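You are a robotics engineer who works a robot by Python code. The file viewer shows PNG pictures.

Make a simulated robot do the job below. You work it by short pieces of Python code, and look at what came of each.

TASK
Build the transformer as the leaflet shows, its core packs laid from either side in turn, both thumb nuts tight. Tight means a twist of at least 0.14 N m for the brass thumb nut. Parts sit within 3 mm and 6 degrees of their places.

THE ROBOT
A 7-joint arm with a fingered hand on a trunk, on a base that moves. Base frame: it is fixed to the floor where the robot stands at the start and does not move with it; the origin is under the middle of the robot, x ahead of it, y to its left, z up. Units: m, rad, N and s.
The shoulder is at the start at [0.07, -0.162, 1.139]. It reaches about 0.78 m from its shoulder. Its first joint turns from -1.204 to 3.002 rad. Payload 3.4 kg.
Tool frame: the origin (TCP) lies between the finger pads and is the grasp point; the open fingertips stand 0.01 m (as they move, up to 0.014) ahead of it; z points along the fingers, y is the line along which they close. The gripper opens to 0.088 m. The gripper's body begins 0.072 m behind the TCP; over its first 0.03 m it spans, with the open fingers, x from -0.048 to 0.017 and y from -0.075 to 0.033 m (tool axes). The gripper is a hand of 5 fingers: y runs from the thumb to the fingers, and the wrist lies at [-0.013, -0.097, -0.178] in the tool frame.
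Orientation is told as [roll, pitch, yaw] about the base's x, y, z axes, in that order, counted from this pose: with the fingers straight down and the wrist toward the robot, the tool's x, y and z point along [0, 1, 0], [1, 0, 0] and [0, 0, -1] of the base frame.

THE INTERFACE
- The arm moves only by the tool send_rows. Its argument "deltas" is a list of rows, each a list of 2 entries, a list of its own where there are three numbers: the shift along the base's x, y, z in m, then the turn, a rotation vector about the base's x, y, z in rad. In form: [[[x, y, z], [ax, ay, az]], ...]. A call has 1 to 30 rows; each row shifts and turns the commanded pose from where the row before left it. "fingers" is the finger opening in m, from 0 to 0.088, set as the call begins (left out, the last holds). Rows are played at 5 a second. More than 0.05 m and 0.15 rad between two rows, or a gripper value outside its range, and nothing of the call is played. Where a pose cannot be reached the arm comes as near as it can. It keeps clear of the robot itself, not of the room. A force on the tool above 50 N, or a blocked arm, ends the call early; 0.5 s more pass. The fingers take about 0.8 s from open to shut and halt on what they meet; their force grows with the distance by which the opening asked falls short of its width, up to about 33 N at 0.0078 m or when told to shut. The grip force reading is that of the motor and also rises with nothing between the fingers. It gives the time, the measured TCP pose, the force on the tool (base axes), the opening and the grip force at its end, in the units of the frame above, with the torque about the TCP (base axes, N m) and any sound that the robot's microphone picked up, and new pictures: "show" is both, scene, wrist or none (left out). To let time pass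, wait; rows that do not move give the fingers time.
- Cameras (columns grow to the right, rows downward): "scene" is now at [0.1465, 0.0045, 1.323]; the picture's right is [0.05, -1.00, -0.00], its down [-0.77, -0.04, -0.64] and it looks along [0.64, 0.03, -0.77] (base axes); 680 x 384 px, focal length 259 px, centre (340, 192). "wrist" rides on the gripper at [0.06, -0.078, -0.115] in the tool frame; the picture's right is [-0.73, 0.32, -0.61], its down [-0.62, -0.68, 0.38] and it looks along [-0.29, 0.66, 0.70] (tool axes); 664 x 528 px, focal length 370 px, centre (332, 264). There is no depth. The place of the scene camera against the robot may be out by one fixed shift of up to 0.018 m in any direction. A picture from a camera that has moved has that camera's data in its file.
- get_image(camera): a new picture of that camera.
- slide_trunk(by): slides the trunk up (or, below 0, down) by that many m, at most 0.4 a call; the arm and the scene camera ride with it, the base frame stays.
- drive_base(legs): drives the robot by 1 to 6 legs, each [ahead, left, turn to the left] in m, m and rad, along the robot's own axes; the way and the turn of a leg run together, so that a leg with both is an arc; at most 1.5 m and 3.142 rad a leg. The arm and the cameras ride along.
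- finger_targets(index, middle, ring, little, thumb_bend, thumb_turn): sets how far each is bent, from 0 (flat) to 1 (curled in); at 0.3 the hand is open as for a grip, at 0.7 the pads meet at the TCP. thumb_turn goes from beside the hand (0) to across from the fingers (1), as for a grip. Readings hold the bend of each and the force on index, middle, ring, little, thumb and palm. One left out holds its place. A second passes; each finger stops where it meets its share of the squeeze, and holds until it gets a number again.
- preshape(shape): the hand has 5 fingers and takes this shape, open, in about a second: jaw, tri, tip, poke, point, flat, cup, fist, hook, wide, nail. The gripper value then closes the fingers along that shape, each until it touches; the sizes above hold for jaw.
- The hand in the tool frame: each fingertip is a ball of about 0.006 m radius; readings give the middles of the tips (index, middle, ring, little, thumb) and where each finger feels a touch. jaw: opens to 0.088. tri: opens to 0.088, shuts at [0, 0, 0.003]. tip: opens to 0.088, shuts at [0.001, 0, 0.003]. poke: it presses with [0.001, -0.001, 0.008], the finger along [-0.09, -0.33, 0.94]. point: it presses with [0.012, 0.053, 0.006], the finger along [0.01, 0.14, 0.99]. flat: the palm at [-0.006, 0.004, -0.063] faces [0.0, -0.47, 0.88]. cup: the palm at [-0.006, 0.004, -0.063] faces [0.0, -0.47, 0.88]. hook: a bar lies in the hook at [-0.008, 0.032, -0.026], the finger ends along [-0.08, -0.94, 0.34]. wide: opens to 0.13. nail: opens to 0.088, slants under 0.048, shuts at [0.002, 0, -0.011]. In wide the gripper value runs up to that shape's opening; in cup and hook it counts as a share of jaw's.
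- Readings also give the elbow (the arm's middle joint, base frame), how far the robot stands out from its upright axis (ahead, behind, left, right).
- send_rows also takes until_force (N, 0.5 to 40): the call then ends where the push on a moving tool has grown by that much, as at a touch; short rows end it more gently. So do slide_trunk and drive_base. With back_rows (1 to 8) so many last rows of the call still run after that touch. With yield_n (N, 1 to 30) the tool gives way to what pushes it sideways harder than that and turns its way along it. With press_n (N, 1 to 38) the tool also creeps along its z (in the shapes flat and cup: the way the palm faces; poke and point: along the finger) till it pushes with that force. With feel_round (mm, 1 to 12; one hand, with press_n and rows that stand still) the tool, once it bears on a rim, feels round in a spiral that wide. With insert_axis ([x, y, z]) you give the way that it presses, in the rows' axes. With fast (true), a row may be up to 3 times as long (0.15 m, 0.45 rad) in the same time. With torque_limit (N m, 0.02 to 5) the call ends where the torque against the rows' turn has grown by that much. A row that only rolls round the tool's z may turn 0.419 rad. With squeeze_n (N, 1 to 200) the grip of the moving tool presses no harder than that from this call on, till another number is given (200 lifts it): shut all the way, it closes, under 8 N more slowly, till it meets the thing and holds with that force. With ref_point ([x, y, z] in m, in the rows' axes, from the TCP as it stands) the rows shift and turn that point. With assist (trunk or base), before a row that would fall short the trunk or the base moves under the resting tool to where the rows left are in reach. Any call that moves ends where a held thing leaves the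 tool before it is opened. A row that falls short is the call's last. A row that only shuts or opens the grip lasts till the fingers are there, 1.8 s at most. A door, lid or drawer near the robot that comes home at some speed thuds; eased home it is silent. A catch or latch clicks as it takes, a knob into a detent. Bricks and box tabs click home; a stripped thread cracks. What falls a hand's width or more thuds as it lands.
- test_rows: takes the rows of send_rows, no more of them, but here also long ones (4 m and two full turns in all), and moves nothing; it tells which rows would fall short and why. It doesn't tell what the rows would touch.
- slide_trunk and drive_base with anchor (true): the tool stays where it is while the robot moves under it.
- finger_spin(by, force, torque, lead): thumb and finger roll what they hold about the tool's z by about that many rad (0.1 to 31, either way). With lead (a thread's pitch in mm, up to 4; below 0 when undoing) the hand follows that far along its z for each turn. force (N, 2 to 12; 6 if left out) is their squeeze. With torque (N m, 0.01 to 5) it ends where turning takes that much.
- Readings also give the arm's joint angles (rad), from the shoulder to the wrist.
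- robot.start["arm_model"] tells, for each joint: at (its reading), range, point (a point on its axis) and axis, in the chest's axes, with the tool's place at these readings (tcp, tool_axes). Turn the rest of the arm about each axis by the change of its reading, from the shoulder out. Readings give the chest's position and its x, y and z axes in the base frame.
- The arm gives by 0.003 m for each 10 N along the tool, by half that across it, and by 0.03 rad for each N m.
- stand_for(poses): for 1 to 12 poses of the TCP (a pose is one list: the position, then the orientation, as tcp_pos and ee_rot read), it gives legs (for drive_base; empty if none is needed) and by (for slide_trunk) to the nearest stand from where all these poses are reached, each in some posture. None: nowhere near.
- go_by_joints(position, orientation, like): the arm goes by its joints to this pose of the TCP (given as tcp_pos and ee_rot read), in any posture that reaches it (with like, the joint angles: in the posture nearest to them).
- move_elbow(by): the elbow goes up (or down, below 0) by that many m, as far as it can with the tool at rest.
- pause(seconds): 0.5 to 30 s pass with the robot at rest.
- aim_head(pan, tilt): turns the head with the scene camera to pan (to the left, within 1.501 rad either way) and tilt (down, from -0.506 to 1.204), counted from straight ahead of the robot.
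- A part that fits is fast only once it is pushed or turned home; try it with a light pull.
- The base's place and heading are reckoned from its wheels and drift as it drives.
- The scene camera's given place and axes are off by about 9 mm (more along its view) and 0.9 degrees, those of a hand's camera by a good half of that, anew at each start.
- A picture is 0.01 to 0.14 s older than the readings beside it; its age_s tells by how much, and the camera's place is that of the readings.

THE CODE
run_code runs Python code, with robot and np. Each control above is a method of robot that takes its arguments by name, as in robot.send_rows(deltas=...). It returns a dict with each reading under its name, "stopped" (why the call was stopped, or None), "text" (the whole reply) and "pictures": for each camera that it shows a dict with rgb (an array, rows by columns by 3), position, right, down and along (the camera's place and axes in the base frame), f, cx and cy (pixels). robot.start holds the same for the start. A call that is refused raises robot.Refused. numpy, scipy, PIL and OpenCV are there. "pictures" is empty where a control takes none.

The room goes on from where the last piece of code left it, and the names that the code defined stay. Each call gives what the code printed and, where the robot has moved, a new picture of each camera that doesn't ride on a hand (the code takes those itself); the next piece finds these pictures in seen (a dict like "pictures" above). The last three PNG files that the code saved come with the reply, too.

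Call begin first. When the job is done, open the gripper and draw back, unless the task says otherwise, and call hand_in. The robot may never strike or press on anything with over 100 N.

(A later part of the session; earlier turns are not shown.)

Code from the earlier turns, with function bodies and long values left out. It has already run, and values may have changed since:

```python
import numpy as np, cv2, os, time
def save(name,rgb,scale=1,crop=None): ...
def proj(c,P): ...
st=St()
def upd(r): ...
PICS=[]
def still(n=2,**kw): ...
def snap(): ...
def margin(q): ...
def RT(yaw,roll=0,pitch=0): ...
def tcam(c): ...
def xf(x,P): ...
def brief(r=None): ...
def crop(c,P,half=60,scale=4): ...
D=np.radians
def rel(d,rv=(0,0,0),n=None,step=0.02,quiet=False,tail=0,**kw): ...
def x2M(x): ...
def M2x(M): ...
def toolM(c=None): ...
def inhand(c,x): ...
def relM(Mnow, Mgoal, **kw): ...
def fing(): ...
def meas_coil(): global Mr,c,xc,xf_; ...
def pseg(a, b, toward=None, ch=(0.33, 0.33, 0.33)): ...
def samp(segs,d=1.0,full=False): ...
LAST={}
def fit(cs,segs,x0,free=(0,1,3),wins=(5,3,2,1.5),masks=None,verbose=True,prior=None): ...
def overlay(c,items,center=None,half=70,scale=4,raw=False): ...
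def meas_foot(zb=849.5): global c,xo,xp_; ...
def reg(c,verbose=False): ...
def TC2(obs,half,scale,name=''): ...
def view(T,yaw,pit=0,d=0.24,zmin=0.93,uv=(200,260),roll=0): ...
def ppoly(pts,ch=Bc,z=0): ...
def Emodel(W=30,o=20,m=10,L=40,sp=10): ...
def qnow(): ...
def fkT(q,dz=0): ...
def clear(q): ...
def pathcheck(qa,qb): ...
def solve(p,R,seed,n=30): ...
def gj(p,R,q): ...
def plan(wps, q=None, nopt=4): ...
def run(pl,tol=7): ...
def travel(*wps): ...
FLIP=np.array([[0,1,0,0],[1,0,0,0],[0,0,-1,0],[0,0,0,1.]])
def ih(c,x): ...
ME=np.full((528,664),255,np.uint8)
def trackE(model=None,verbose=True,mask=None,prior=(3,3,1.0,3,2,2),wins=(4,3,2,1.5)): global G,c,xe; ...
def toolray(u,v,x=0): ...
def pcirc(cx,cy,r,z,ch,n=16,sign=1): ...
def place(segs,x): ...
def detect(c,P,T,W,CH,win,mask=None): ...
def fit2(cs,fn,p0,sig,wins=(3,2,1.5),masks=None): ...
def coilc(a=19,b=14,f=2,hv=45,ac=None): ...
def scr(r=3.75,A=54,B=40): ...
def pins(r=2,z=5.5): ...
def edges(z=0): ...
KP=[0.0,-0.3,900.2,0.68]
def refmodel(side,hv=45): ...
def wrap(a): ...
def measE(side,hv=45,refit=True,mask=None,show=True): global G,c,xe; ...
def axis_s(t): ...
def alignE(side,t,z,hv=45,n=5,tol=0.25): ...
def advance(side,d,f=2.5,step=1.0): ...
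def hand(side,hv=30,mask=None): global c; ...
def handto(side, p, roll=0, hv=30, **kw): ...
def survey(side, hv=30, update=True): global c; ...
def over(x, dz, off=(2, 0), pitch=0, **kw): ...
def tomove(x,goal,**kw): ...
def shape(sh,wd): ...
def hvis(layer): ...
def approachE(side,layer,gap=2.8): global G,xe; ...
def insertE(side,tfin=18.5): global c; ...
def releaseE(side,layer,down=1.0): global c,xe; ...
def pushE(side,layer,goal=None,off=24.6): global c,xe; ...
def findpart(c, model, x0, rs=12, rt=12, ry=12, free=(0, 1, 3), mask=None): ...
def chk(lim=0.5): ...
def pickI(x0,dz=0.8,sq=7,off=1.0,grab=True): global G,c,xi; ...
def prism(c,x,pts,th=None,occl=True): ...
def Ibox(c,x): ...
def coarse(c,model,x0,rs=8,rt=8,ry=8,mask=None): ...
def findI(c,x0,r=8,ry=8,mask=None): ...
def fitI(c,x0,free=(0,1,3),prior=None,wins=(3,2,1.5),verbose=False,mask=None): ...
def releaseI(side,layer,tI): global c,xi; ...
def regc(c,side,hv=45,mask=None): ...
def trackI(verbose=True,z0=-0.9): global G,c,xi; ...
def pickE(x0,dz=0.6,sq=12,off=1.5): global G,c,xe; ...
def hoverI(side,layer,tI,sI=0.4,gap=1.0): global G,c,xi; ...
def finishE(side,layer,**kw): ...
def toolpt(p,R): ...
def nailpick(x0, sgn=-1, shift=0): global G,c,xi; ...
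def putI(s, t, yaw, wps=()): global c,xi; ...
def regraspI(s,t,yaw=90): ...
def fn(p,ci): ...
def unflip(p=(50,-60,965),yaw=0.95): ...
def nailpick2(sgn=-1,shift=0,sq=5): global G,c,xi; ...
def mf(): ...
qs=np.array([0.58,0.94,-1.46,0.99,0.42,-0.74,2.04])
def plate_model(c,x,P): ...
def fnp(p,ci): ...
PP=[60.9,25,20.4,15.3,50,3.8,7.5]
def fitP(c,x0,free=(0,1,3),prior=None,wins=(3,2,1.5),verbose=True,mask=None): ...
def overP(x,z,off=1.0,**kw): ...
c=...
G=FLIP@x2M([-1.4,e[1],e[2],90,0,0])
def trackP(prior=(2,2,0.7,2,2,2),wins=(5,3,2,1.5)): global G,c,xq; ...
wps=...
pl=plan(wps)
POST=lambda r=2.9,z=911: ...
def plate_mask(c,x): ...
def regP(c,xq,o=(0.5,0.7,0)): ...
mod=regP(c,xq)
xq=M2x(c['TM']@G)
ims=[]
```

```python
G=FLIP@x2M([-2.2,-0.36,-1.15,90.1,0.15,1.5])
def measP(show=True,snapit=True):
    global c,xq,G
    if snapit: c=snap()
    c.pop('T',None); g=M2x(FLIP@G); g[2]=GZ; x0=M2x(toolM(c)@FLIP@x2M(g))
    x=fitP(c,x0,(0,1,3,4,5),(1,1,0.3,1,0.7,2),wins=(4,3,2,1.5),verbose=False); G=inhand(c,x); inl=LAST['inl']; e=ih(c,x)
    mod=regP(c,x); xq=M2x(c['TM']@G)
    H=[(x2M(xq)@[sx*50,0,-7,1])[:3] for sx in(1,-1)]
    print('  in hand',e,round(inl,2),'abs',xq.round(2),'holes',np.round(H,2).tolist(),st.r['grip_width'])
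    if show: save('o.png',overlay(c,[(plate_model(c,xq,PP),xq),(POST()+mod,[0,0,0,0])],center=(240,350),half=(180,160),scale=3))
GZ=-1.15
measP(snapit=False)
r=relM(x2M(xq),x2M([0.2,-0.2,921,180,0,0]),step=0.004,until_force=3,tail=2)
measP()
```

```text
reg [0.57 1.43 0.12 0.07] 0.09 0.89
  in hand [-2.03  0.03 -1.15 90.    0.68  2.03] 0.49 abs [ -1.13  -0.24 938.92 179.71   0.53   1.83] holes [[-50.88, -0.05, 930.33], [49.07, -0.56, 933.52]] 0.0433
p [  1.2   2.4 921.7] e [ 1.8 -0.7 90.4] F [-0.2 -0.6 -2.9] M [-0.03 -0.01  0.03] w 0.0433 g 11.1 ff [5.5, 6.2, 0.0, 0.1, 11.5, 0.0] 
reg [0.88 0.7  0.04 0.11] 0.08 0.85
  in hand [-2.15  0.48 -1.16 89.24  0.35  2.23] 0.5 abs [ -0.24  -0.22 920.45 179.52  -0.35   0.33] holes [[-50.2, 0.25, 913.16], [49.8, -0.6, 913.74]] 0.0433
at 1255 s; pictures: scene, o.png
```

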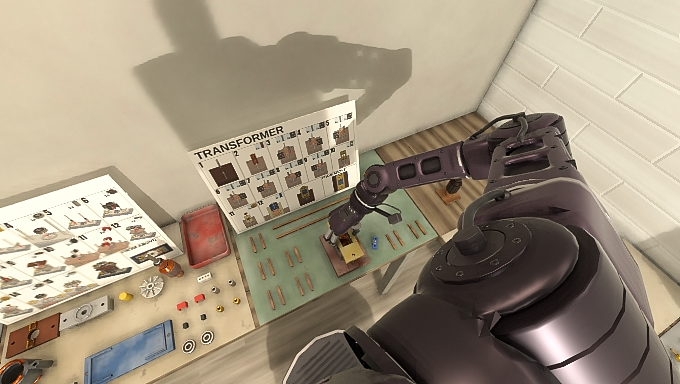

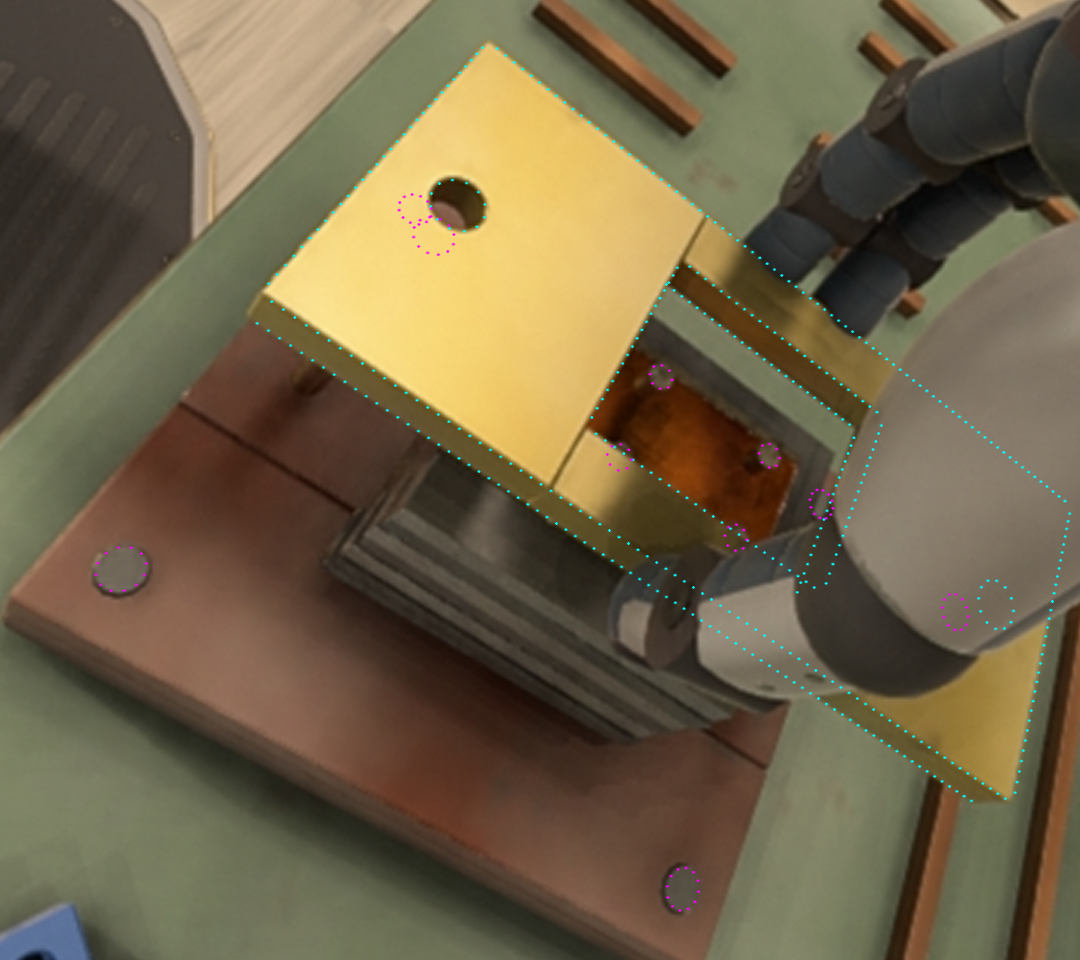

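```python
r=relM(x2M(xq),x2M([0.05,0,919.5,180,xq[4],0]),n=2,until_force=2,tail=2,quiet=True); measP()
for k in range(3):
    d=np.array([0.05-xq[0],0-xq[1]]); d=np.where(np.abs(d)>0.25,d*0.7,0)
    r=rel([d[0],d[1],-2.0],n=2,until_force=2,tail=4,quiet=True); print(r['stopped'],mf().round(2) if 'mean force' in r else ''); measP()
    if r['stopped'] or abs(xq[5])>1.2: break
```

```text
reg [-0.15  0.17  0.22  0.1 ] 0.12 0.84
  in hand [-2.18  0.21 -1.14 89.74  0.27  2.47] 0.5 abs [   0.11   -0.07  919.84 -179.55   -0.41    0.41] holes [[-49.84, -0.41, 912.49], [50.15, 0.37, 913.2]] 0.0433
None [-0.11  0.11 -3.1 ]
reg [1.11 0.35 0.11 0.13] 0.12 0.89
  in hand [-2.15  0.21 -1.15 89.76  0.29  2.53] 0.5 abs [  -0.24   -0.66  917.43 -179.55   -0.42    0.56] holes [[-50.17, -1.0, 909.94], [49.82, -0.22, 910.93]] 0.0433
None [-0.04 -0.15 -2.68]
reg [0.19 0.83 0.02 0.16] 0.06 0.92
  in hand [-2.14  0.18 -1.15 89.8   0.36  2.45] 0.49 abs [  -0.02   -0.06  915.72 -179.53   -0.33    0.52] holes [[-49.95, -0.42, 908.26], [50.04, 0.39, 909.18]] 0.0433
None [-0.07 -0.68 -2.75]
reg [1.16 0.65 0.16 0.1 ] 0.12 0.91
  in hand [-2.24 -0.1  -1.14 90.09  0.47  4.41] 0.49 abs [   0.18   -0.22  913.79 -179.26   -0.24    2.49] holes [[-49.46, -0.83, 904.63], [50.43, 0.46, 908.97]] 0.0433
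at 1261 s; pictures: scene, o.png
```

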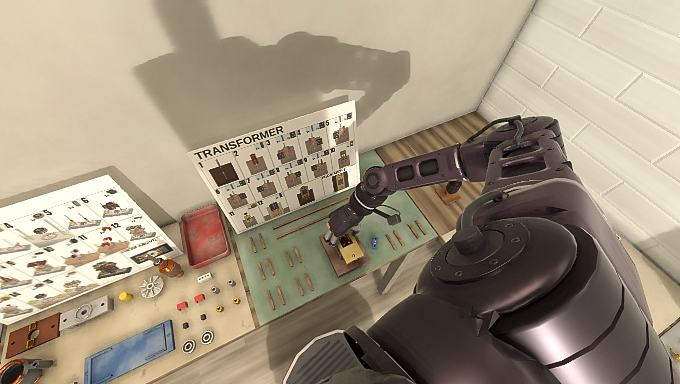

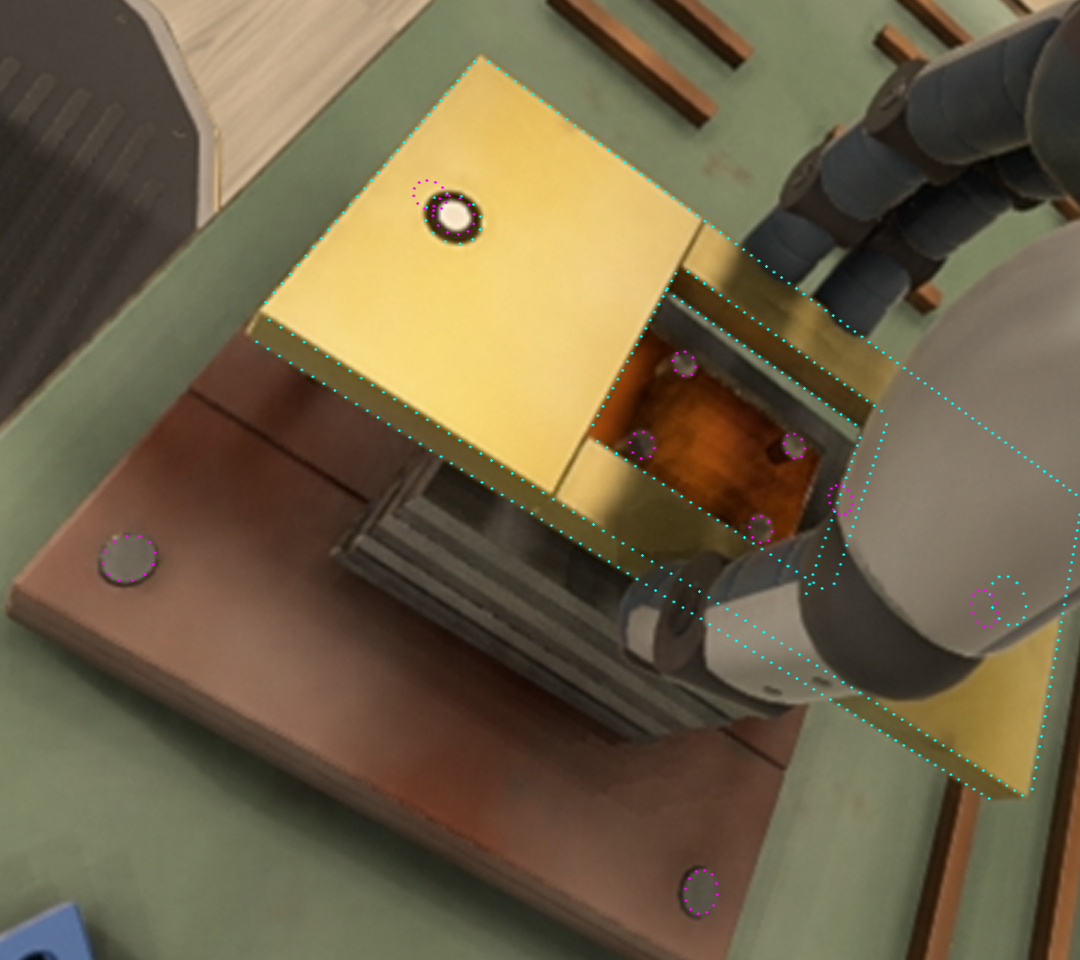

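```python
r=rel([-0.3,0.0,0],[0,0,-0.7],n=2,tail=5,quiet=True); print(mf().round(2)); measP()
r=rel([0,0,-1.5],n=2,until_force=2,tail=5,quiet=True); print(r['stopped'],mf().round(2) if 'mean force' in r else ''); measP()
```

```text
[ 0.12  0.05 -2.83]
reg [1.16 1.05 0.28 0.11] 0.13 0.89
  in hand [-2.09 -0.13 -1.15 90.17  0.84  2.92] 0.48 abs [   0.21    0.07  913.59 -179.68    0.46    0.74] holes [[-49.69, -0.26, 905.94], [50.3, 0.29, 907.24]] 0.0433
None [-0.12 -0.34 -2.77]
reg [0.88 1.08 0.03 0.11] 0.08 0.89
  in hand [-2.05  0.26 -1.17 89.48  0.89  2.69] 0.48 abs [ -0.     0.49 913.08 179.64   0.54   0.5 ] holes [[-49.94, 0.74, 905.64], [50.06, 0.11, 906.52]] 0.0431
at 1264 s; pictures: scene, o.png
```

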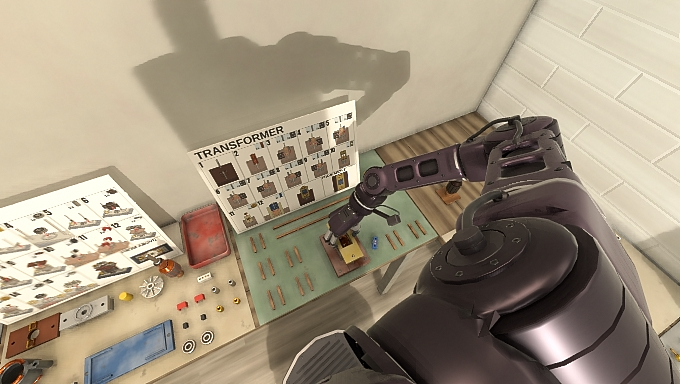

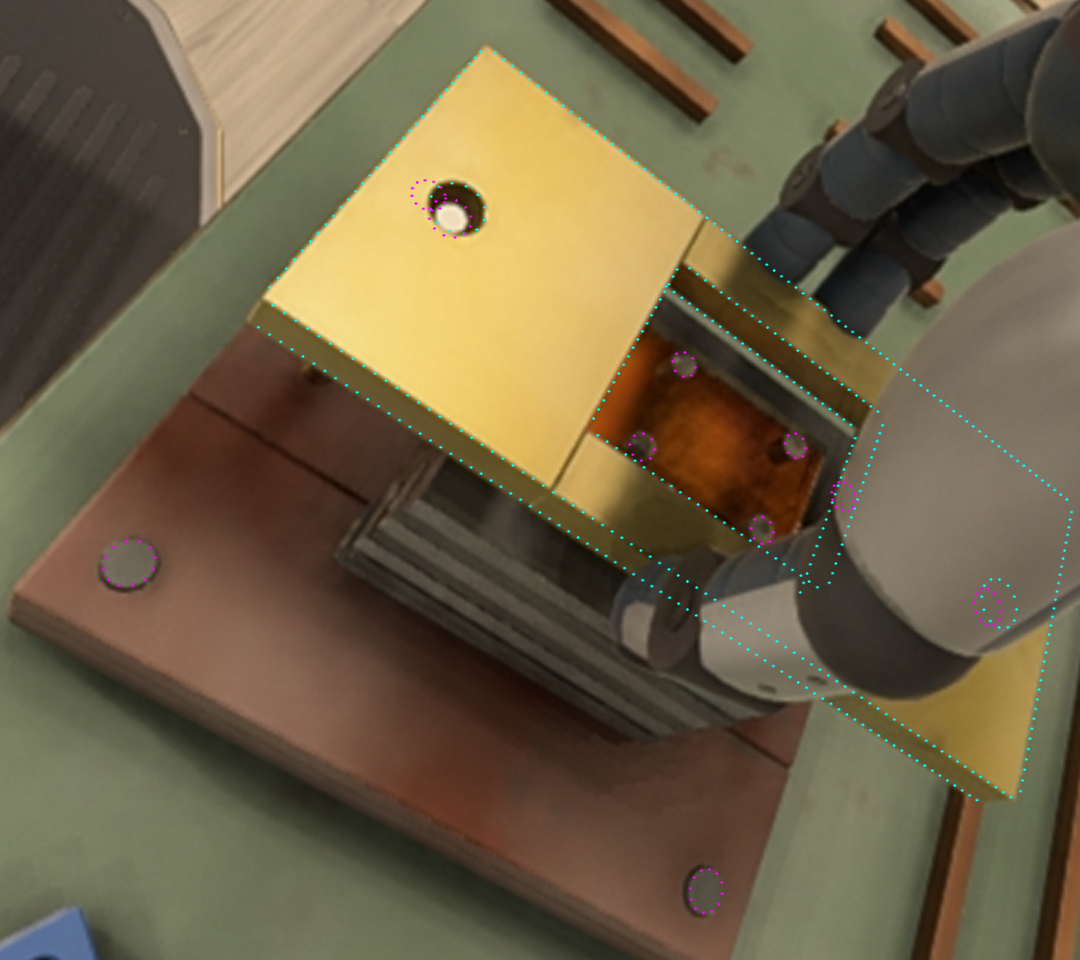

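```python
tg=np.array([0.35,-0.4])
for zg in (909.5,908.5,906,903.5,901,899):
    d=tg-xq[:2]; d=np.where(np.abs(d)>0.2,d*0.7,0); dyaw=wrap(180.05-xq[3]); dyaw=dyaw*0.5 if abs(dyaw)>0.4 else 0
    r=rel([d[0],d[1],zg-xq[2]],[0,0,dyaw],n=3,until_force=2.5,tail=4,quiet=True); print(zg,r['stopped'],mf().round(2) if 'mean force' in r else ''); measP()
    if r['stopped'] or abs(xq[5])>2.5 or ('mean force' in r and mf()[2]>-1.5): break
```

```text
909.5 None [-0.31  0.27 -2.85]
reg [ 0.66  1.05 -0.06  0.04] 0.07 0.95
  in hand [-2.09  0.25 -1.15 89.51  1.04  2.42] 0.47 abs [  0.29  -0.59 908.43 179.74   0.72   0.26] holes [[-49.67, -0.46, 901.2], [50.32, -0.91, 901.66]] 0.0431
908.5 None [ 0.02  0.27 -2.81]
reg [ 0.66  0.99 -0.04  0.07] 0.08 0.99
  in hand [-2.1  -0.01 -1.14 90.01  1.05  2.63] 0.46 abs [   0.55   -0.47  908.46 -179.8     0.65    0.45] holes [[-49.39, -0.72, 901.07], [50.61, -0.38, 901.85]] 0.0431
906 None [ 0.04 -0.25 -2.98]
reg [0.89 0.3  0.11 0.06] 0.08 0.98
  in hand [-2.07 -0.01 -1.15 90.05  1.    2.68] 0.44 abs [   0.58   -0.24  906.89 -179.72    0.6     0.44] holes [[-49.36, -0.55, 899.51], [50.63, -0.07, 900.28]] 0.0431
903.5 None [-0.25 -0.27 -2.99]
reg [0.58 1.11 0.07 0.1 ] 0.08 0.84
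  in hand [-2.03 -0.   -1.15 90.04  1.05  2.78] 0.42 abs [   0.49   -0.13  903.   -179.77    0.64    0.56] holes [[-49.43, -0.41, 895.51], [50.56, -0.01, 896.49]] 0.0431
901 None [ 0.17  0.01 -2.58]
reg [ 0.32  0.51 -0.16  0.08] 0.08 0.8
  in hand [-1.92  0.01 -1.15 90.09  1.07  2.97] 0.4 abs [   0.23   -0.3   900.69 -179.7     0.68    0.73] holes [[-49.67, -0.64, 893.05], [50.32, -0.12, 894.33]] 0.0431
899 None [-0.25 -0.09 -2.63]
reg [ 0.17  1.01 -0.01  0.1 ] 0.07 0.78
  in hand [-2.15  0.02 -1.15 89.94  0.59  2.74] 0.46 abs [   0.04   -0.81  898.99 -179.97    0.13    0.56] holes [[-49.89, -0.85, 891.5], [50.1, -0.8, 892.47]] 0.0431
at 1273 s; pictures: scene, o.png
```

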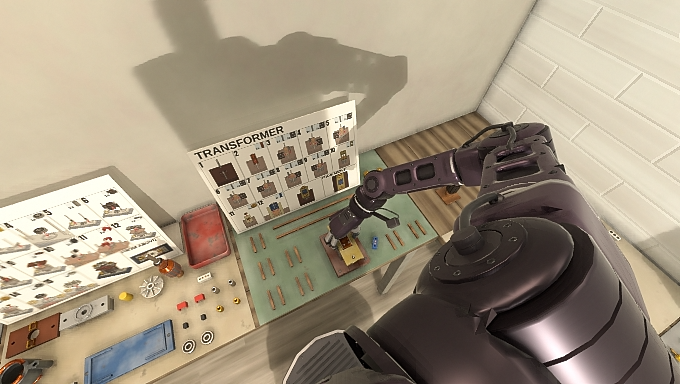

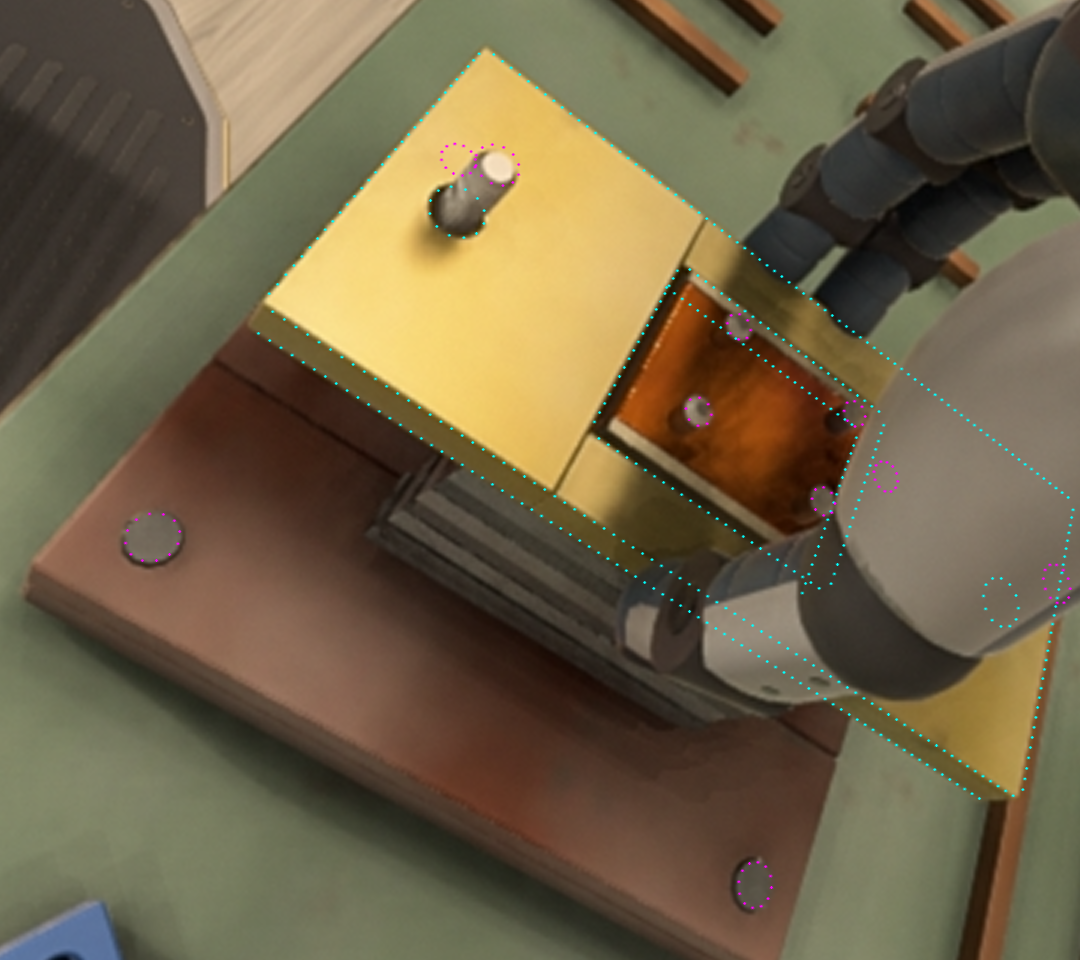

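```python
for k in range(4):
    r=rel([0.05,0.15,-0.8],n=1,tail=4,quiet=True); print(mf().round(2)); measP()
    if mf()[2]>-1.6: break
still(5,fingers=0.062); brief()
rel([0,0,22],n=6,until_force=3,tail=2)
c=snap(); regP(c,[0,0,897.5,180,0,0]); xq=fitP(c,[0.2,-0.3,897.5,180],(0,1,2,3),(2,2,1,2,1,1),wins=(4,3,2,1.5))
save('o.png',overlay(c,[(plate_model(c,xq,PP),xq)],center=(240,350),half=(180,160),scale=3))
```

```text
[ 0.01  0.18 -2.67]
reg [ 0.25  0.93 -0.    0.07] 0.05 0.75
  in hand [-2.18  0.12 -1.15 89.63  0.72  3.29] 0.49 abs [ -0.    -0.47 898.68 179.82   0.27   1.08] holes [[-49.86, -0.35, 890.75], [50.12, -0.66, 892.63]] 0.0431
[ 0.14 -0.11 -1.31]
reg [1.26 1.29 0.08 0.13] 0.15 0.75
  in hand [-2.03  0.1  -1.15 89.77  0.45  2.7 ] 0.48 abs [  0.17  -0.11 898.22 179.95   0.09   0.56] holes [[-49.76, -0.08, 890.73], [50.23, -0.17, 891.7]] 0.0431
p [  1.8   3.  900.1] e [ 2.1 -0.3 90.3] F [ 0.7 -0.8 -0.5] M [0.   0.03 0.02] w 0.0635 g 0.1 ff [0.0, 0.0, 0.0, 0.0, 0.0, 0.0] 
p [  0.5   3.2 919.6] e [ 2.1 -0.3 90.3] F [0.1 0.3 0.8] M [-0.   -0.02  0.02] w 0.0635 g 0.2 ff [0.0, 0.0, 0.0, 0.0, 0.0, 0.0] 
reg [ 0.41  1.02 -0.02  0.09] 0.06 0.8
fit [  0.16   0.23 897.27 180.09   0.     0.  ] med 0.14 inl 0.55
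at 1279 s; pictures: scene, o.png
```

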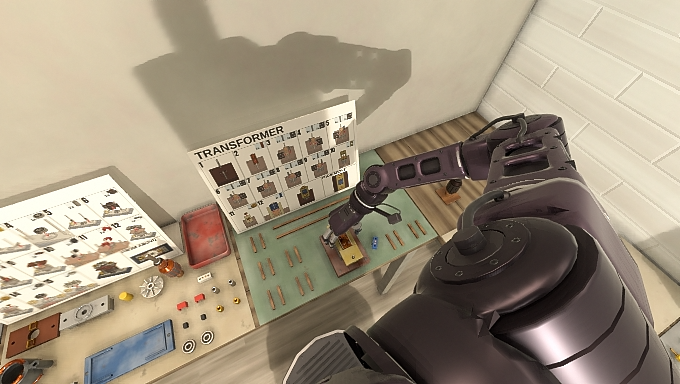

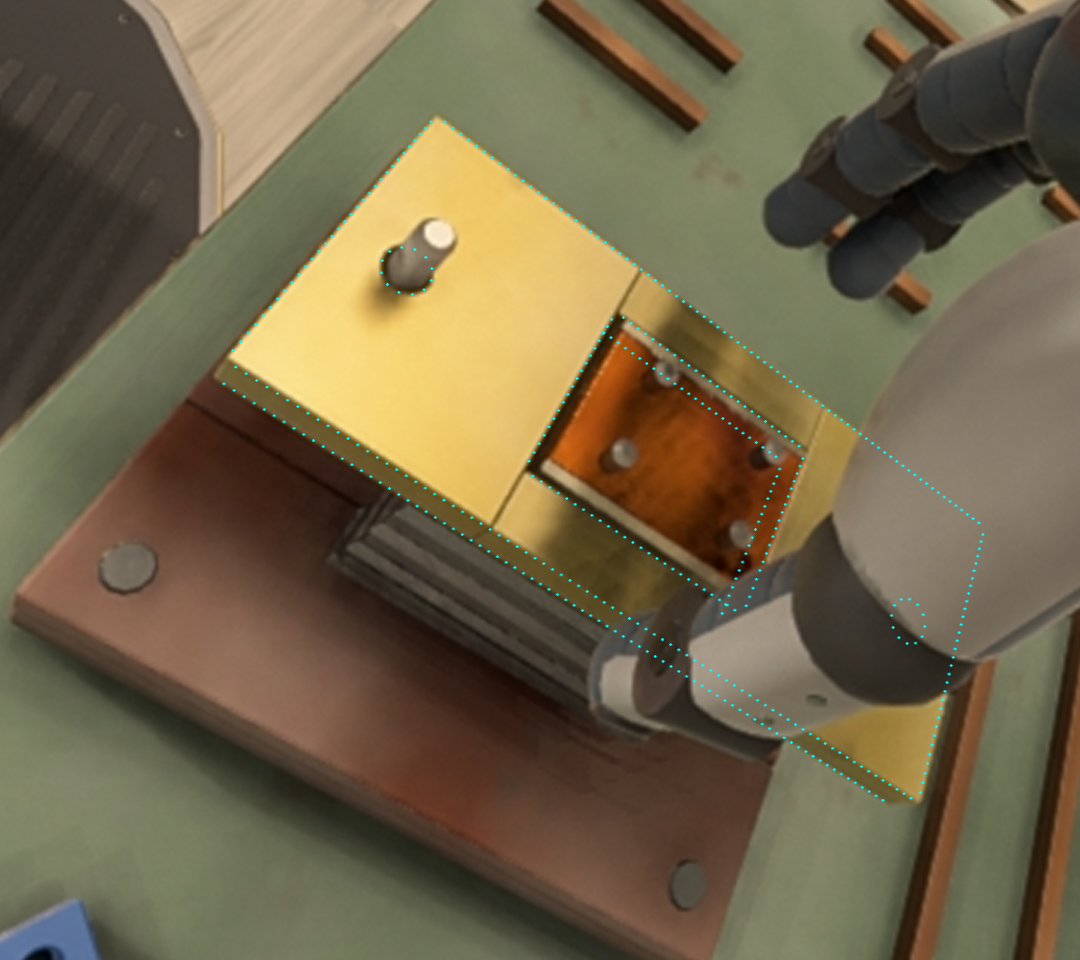

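```python
ims=[]
for i in (279,327,328,331,349):
    ims.append(np.vstack([crop(PICS[i],P,half=40,scale=4.5) for P in ((208,-194,832),(202,-240,832))]))
save('a.png',np.hstack(ims))
```

```text
at 1279 s; pictures: a.png
```

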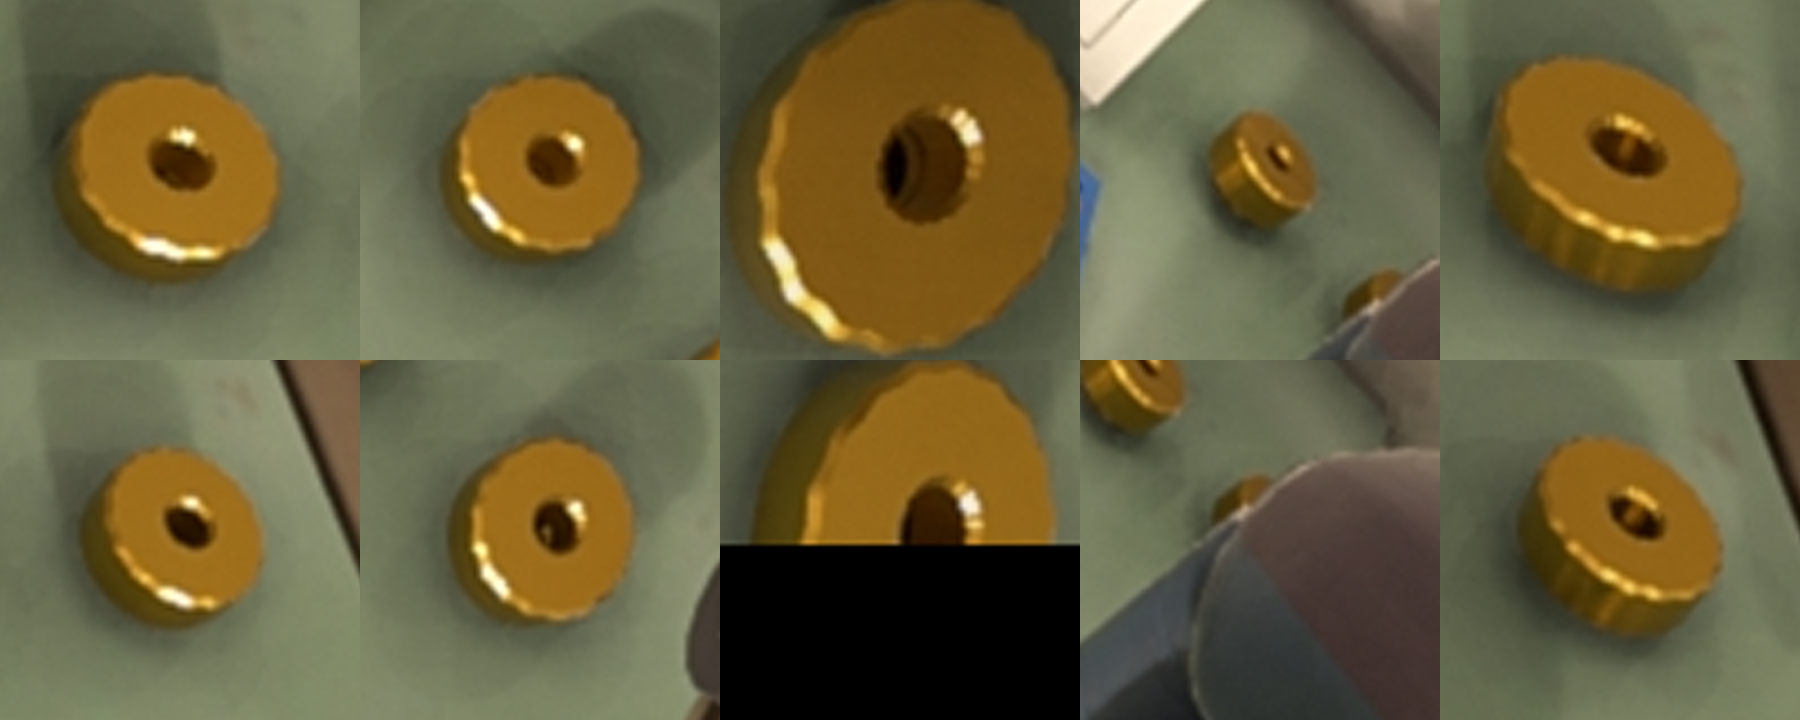

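```python
def nut_model(c,x,P,cam=None):
    R,h,hr=P; x=np.r_[x,[0]*(6-len(x))]
    cam=np.linalg.inv(x2M(x))@np.r_[tcam(c)['position']*1000,1]; a0=np.arctan2(cam[1],cam[0]); out=[]
    def arc(r,z,a,b,n): 
        A=np.linspace(a,b,n+1); return sum([pseg((r*np.cos(A[i]),r*np.sin(A[i]),z),(r*np.cos(A[i+1]),r*np.sin(A[i+1]),z)) for i in range(n)],[])
    out+=arc(R,0,a0+1.5,a0+2*np.pi-1.5,14)+arc(R,-h,a0-1.4,a0+1.4,12)+arc(hr,-0.5,a0-1.7,a0+1.7,6)
    return out
for P0_,ids in (((208,-194),(279,327,328,331,349,348)),((202,-240),(279,327,349,348))):
    cs=[PICS[i] for i in ids]; x00=[P0_[0],P0_[1],837,0]
    def fnn(p,ci): return place(nut_model(cs[ci],x00,p[:3]),[p[3]+p[6+3*ci],p[4]+p[7+3*ci],p[5]+p[8+3*ci],0])
    pn=fit2(cs,fnn,[12,10,3.3,P0_[0],P0_[1],837]+[0]*(3*len(cs)),[2,3,1,3,3,3]+[0.5]*(3*len(cs)),wins=(4,3,2,1.5),masks=[ME]*len(cs))
    print(pn[:6].round(2),LAST['sd'][:6].round(2),LAST['med'])
    if P0_[0]==208: im1=np.hstack([overlay(c_,[(fnn(pn,i),[0,0,0,0])],half=40,scale=3.6) for i,c_ in enumerate(cs)]); N1=pn[3:6].copy()
    else: N2=pn[3:6].copy()
save('a.png',im1)
```

```text
[  12.34    8.71    3.34  208.35 -193.05  837.45] [0.07 0.21 0.11 0.41 0.26 0.54] 0.15551645885019824
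[  12.41    8.57    3.2   202.65 -239.73  836.27] [0.09 0.27 0.16 0.56 0.45 0.79] 0.13035397360145354
at 1279 s; pictures: a.png
```

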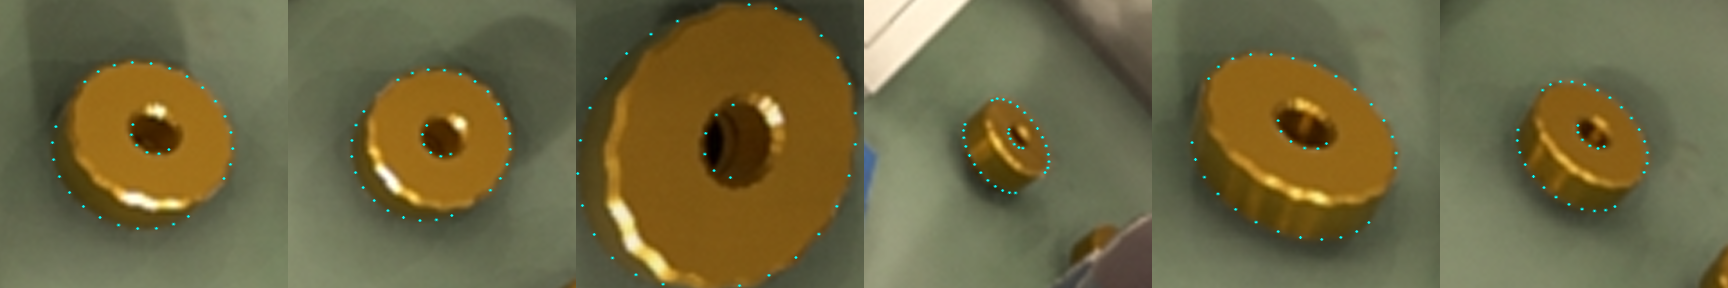

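```python
print(st.r['chest position'])
NP=[12.4,8.8,3.3]; N1[2]=837.2; N2[2]=837.2
for dz in (40,70,100):
    for p,yw in (((208,-193,836),-25),((203,-240,836),-25),((50,0,920),0),((50,0,920),-35),((50,0,920),30),((-50,0,920),0),((-50,0,920),-35),((-50,0,920),30),((-50,0,920),90)):
        q,ok=solve(np.array(p)+[0,0,dz],RT(D(yw)),qs,30); 
        p_,R_,ps=fkT(q,-dz/1000)
        print(dz,p,yw,ok,q.round(2),'elbow',ps[3].round(),'margin %.2f'%margin(q))
```

```text
[0.0377, 0.2198, 1.394]
40 (208, -193, 836) -25 True [ 0.66  0.92 -1.36  0.85  0.59 -0.41  1.36] elbow [ -78. -159. 1193.] margin 0.81
40 (203, -240, 836) -25 True [ 0.63  0.91 -1.29  0.65  0.94 -0.28  0.94] elbow [ -80. -157. 1187.] margin 0.61
40 (50, 0, 920) 0 True [ 0.56  1.21 -1.46  2.09  0.04 -1.03  1.7 ] elbow [-121. -221. 1240.] margin 0.38
40 (50, 0, 920) -35 True [ 1.27  0.92 -2.29  2.08  0.36 -1.41  2.55] elbow [ -22. -149. 1275.] margin 0.00
40 (50, 0, 920) 30 True [ 0.45  1.3  -1.3   2.    0.18 -0.54  1.13] elbow [-139. -237. 1257.] margin 0.52
40 (-50, 0, 920) 0 True [-0.66  0.68 -0.14  2.32 -0.09 -1.06  0.93] elbow [-339. -185. 1145.] margin 0.20
40 (-50, 0, 920) -35 False [ 1.36  0.72 -2.57  2.24  0.43 -1.41  3.  ] elbow [   9. -100. 1278.] margin 0.00
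40 (-50, 0, 920) 30 True [ 0.02  1.37 -1.14  2.24 -0.27 -0.69  1.45] elbow [-177. -254. 1267.] margin 0.27
40 (-50, 0, 920) 90 True [ 0.47  1.39 -1.39  1.97 -1.37  0.41  1.92] elbow [-149. -248. 1281.] margin 0.54
70 (208, -193, 836) -25 True [ 0.71  1.03 -1.4   1.02  0.58 -0.5   1.4 ] elbow [ -82. -181. 1187.] margin 0.92
70 (203, -240, 836) -25 True [ 0.65  1.04 -1.31  0.87  0.79 -0.37  1.13] elbow [ -89. -185. 1183.] margin 0.84
70 (50, 0, 920) 0 True [ 0.75  1.27 -1.6   2.19  0.1  -1.07  1.72] elbow [-114. -227. 1235.] margin 0.33
70 (50, 0, 920) -35 True [ 1.46  0.9  -2.45  2.17  0.43 -1.41  2.61] elbow [  -9. -143. 1279.] margin 0.00
70 (50, 0, 920) 30 True [ 0.55  1.36 -1.36  2.09  0.26 -0.58  1.11] elbow [-139. -243. 1249.] margin 0.42
70 (-50, 0, 920) 0 True [-0.68  0.75 -0.11  2.42 -0.04 -1.15  0.97] elbow [-329. -200. 1127.] margin 0.09
70 (-50, 0, 920) -35 False [ 1.48  0.71 -2.57  2.32  0.55 -1.41  3.  ] elbow [  18.  -93. 1277.] margin 0.00
70 (-50, 0, 920) 30 True [ 0.07  1.45 -1.17  2.34 -0.22 -0.72  1.44] elbow [-173. -260. 1262.] margin 0.17
70 (-50, 0, 920) 90 True [ 0.52  1.46 -1.38  2.07 -1.4   0.44  1.99] elbow [-154. -255. 1272.] margin 0.45
100 (208, -193, 836) -25 True [ 0.77  1.11 -1.44  1.16  0.6  -0.56  1.42] elbow [ -86. -197. 1179.] margin 0.85
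100 (203, -240, 836) -25 True [ 0.71  1.13 -1.37  1.03  0.76 -0.44  1.21] elbow [ -94. -203. 1179.] margin 0.97
100 (50, 0, 920) 0 True [ 0.95  1.32 -1.74  2.27  0.17 -1.1   1.71] elbow [-111. -232. 1227.] margin 0.24
100 (50, 0, 920) -35 True [ 1.62  0.89 -2.55  2.26  0.49 -1.41  2.64] elbow [  -4. -141. 1280.] margin 0.00
100 (50, 0, 920) 30 True [ 0.62  1.42 -1.36  2.17  0.36 -0.61  1.05] elbow [-143. -250. 1237.] margin 0.34
100 (-50, 0, 920) 0 False [ 0.44  1.37 -1.53  2.51 -0.16 -1.29  1.83] elbow [-152. -248. 1214.] margin 0.00
100 (-50, 0, 920) -35 False [ 1.6   1.12 -2.57  2.51  0.42 -1.41  2.52] elbow [ -52. -196. 1274.] margin 0.00
100 (-50, 0, 920) 30 True [ 0.19  1.53 -1.25  2.44 -0.16 -0.74  1.44] elbow [-172. -263. 1257.] margin 0.08
100 (-50, 0, 920) 90 True [ 0.28  1.52 -1.08  2.15 -1.41  0.5   2.05] elbow [-164. -261. 1259.] margin 0.36
at 1279 s; pictures: none, as the robot has not moved
```

```python
travel(([0,10,950],D(90)),([0,50,955],D(90)),([0,50,955],0.3),([20,-60,955],0))
r=upd(robot.slide_trunk(by=-0.045,anchor=True)); brief(); print(r['chest position'])
shape('tip',0.038)
wps=(([150,-190,930],D(-25)),([205,-194,890],D(-25)),([208,-193,862],D(-25)))
pl=plan(wps)
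for a,q,ok,e in pl:
    if e or not ok: print(a.round(1),q.round(2),ok,np.round(clear(q)))
run(pl)
def fitN(c,x0,free=(0,1),prior=None,wins=(4,3,2,1.5),verbose=True,mask=None):
    x0=np.r_[x0,[0]*(6-len(x0))]
    return fit([c],nut_model(c,x0,NP),x0,free=free,masks=[ME if mask is None else mask],prior=prior,wins=wins,verbose=verbose)
still(); c=snap(); xn=fitN(c,N1); save('o.png',overlay(c,[(nut_model(c,xn,NP),xn)],half=110,scale=4)); fing()
```

```text
p [ 19.4 -60.2 955.8] e [ 0.2 -0.3 -0.1] F [ 0.5 -0.2 -0.1] M [0.02 0.02 0.02] w 0.0634 g 0.0 ff [0.0, 0.1, 0.0, 0.0, 0.1, 0.1] 
[-0.047  1.326 -0.904  2.089 -0.068 -0.855  1.67 ]
p [ 19.  -60.2 955.4] e [ 0.2 -0.3  0. ] F [1.3 0.5 0.3] M [-0.02  0.   -0.01] w 0.0634 g 0.1 ff [0.1, 0.0, 0.0, 0.1, 0.0, 0.0] 
[0.0369, 0.2205, 1.3518]
[ 150.  -190.   930.    -0.4    0. ] [ 0.7   1.34 -1.42  1.57  0.45 -0.69  1.63] True [ 45. 916.]
[ 205.  -194.   890.    -0.4    0. ] [ 0.76  1.11 -1.44  1.16  0.59 -0.55  1.43] True [ 36. 876.]
[ 208.  -193.   862.    -0.4    0. ] [ 0.7   1.02 -1.39  1.01  0.59 -0.49  1.39] True [ 34. 848.]
p [ 208.3 -193.   860.8] e [ -0.    0.1 -25.2] F [-0.1 -0.4  0.2] M [-0.01  0.    0.  ] w 0.0382 g 0.1 ff [0.1, 0.0, 0.0, 0.1, 0.0, 0.0] 
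[ 0.679  1.016 -1.337  1.009  0.592 -0.504  1.361]
fit [ 208.41 -192.71  837.2     0.      0.      0.  ] med 0.2 inl 0.91
tips [[-0.2, 24.9, 3.3], [-7.7, -2.6, -40.1], [-1.0, -25.2, 2.4]] touch [] bend [0.52, 0.93, 0.95, 0.96, 0.53, 1.0]
at 1295 s; pictures: scene, o.png
```

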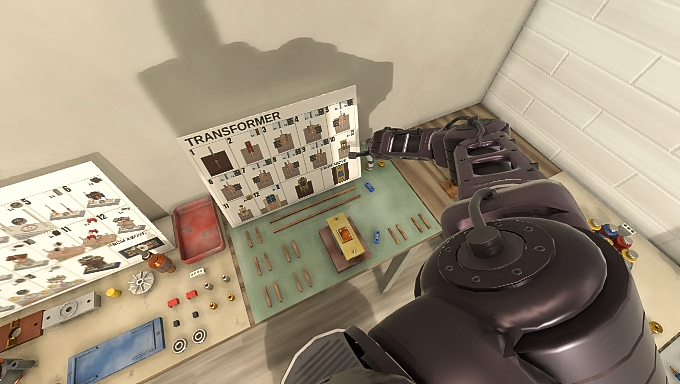

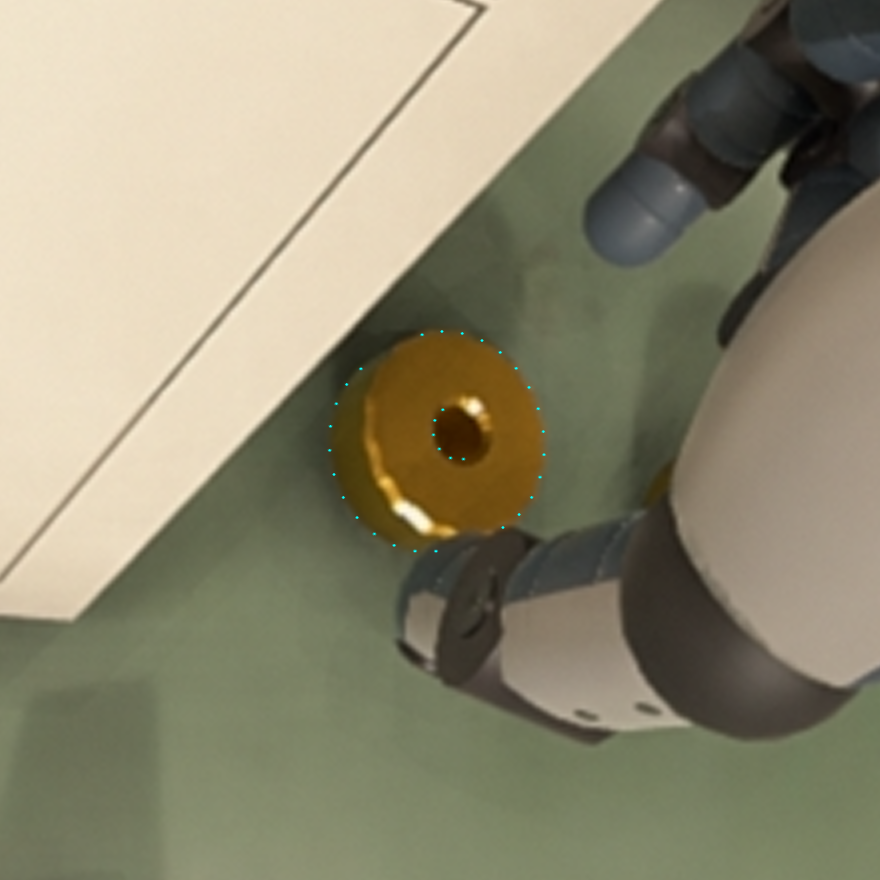

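```python
def hyaw(): return M2x(toolM()@FLIP)[3]
def pickN(yaw=-25,dz=1.2,sq=7):
    global c,xn,G
    def ov(z,**kw): return relM(toolM(c),x2M([xn[0],xn[1],xn[2]+z,yaw])@x2M([0.3,0,0,0])@FLIP,**kw)
    ov(10,until_force=3,step=0.005,tail=1,quiet=True); c=snap(); xn=fitN(c,xn); chk(0.5)
    r=ov(-dz,until_force=2.5,step=0.002,tail=2)
    if r['stopped']: raise RuntimeError('touched')
    for k in range(3):
        c=snap(); xn=fitN(c,[xn[0],xn[1],837.2,yaw]); e=ih(c,xn); print(e); chk(0.4)
        if abs(e[1])<0.45 and abs(e[2]-dz)<0.7 and abs(e[0])<1.5: break
        if k<2: ov(-dz,tail=2,quiet=True)
    a=overlay(c,[(nut_model(c,xn,NP),xn)],half=70,scale=4)
    still(1,fingers=0.0,squeeze_n=sq); still(3); brief(); fing()
    if not 0.017<st.r['grip_width']<0.027: raise RuntimeError('bad grip')
    c=snap(); xn=fitN(c,xn); print(ih(c,xn)); G=inhand(c,xn)
    rel([0,0,8],n=2,tail=1,quiet=True); rel([0,0,14],n=2,tail=2)
    c=snap(); xn=fitN(c,M2x(toolM(c)@G),(0,1,4,5),(1,1,1,1,4,4)); print(ih(c,xn)); G=inhand(c,xn); fing()
    save('o.png',np.hstack([a,overlay(c,[(nut_model(c,xn,NP),xn)],half=70,scale=4)]))
pickN()
```

```text
fit [ 208.96 -193.12  837.2     0.      0.      0.  ] med 0.25 inl 0.9
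p [ 208.7 -193.4  834.6] e [  0.1  -0.2 -25.1] F [ 0.7  0.1 -0.7] M [-0.03  0.01  0.01] w 0.0382 g 0.1 ff [0.1, 0.0, 0.0, 0.1, 0.0, 0.1] 
fit [ 208.36 -192.49  837.2   -25.      0.      0.  ] med 0.26 inl 0.86
[-0.77  1.01  2.49  0.14 -0.09  0.26]
fit [ 209.8  -193.85  837.2   -25.      0.      0.  ] med 0.13 inl 0.91
[ 0.5  -0.78 -0.44  0.14 -0.04  0.26]
fit [ 208.98 -193.79  837.2   -25.      0.      0.  ] med 0.12 inl 0.9
[-0.79 -0.13  0.97  0.09 -0.12 -0.29]
p [ 209.4 -194.7  835.5] e [  0.1   0.3 -25.2] F [-0.  -0.3 -0.8] M [-0.01  0.01 -0.02] w 0.0214 g 7.6 ff [5.9, 0.1, 0.0, 0.0, 5.9, 0.1] 
tips [[1.1, 16.0, 2.9], [-6.7, -1.9, -48.8], [0.1, -16.2, 1.1]] touch [[1.3, 11.7, 3.1], None, None, None, [-0.7, -11.6, 2.3]] bend [0.61, 1.0, 1.0, 1.0, 0.61, 1.0]
fit [ 210.93 -194.72  837.2   -25.      0.      0.  ] med 0.22 inl 0.81
[ 1.3  -0.    1.19  0.16 -0.06 -0.26]
p [ 209.4 -194.5  856.8] e [  0.1   0.3 -25.2] F [-0.7 -0.4  0.3] M [-0.   -0.02  0.  ] w 0.0209 g 8.2 ff [5.8, 0.0, 0.0, 0.1, 5.7, 0.0] 
fit [ 210.91 -195.35  858.5   -25.05    0.27    1.6 ] med 0.07 inl 1.41
[ 1.45 -0.02  1.19  0.16  0.2   1.3 ]
tips [[1.1, 16.0, 2.9], [-6.7, -1.9, -48.8], [-1.0, -14.9, 2.5]] touch [[1.2, 12.9, 2.5], None, None, None, [0.7, -11.1, 1.0]] bend [0.6, 1.0, 1.0, 1.0, 0.61, 1.0]
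at 1304 s; pictures: scene, o.png
```

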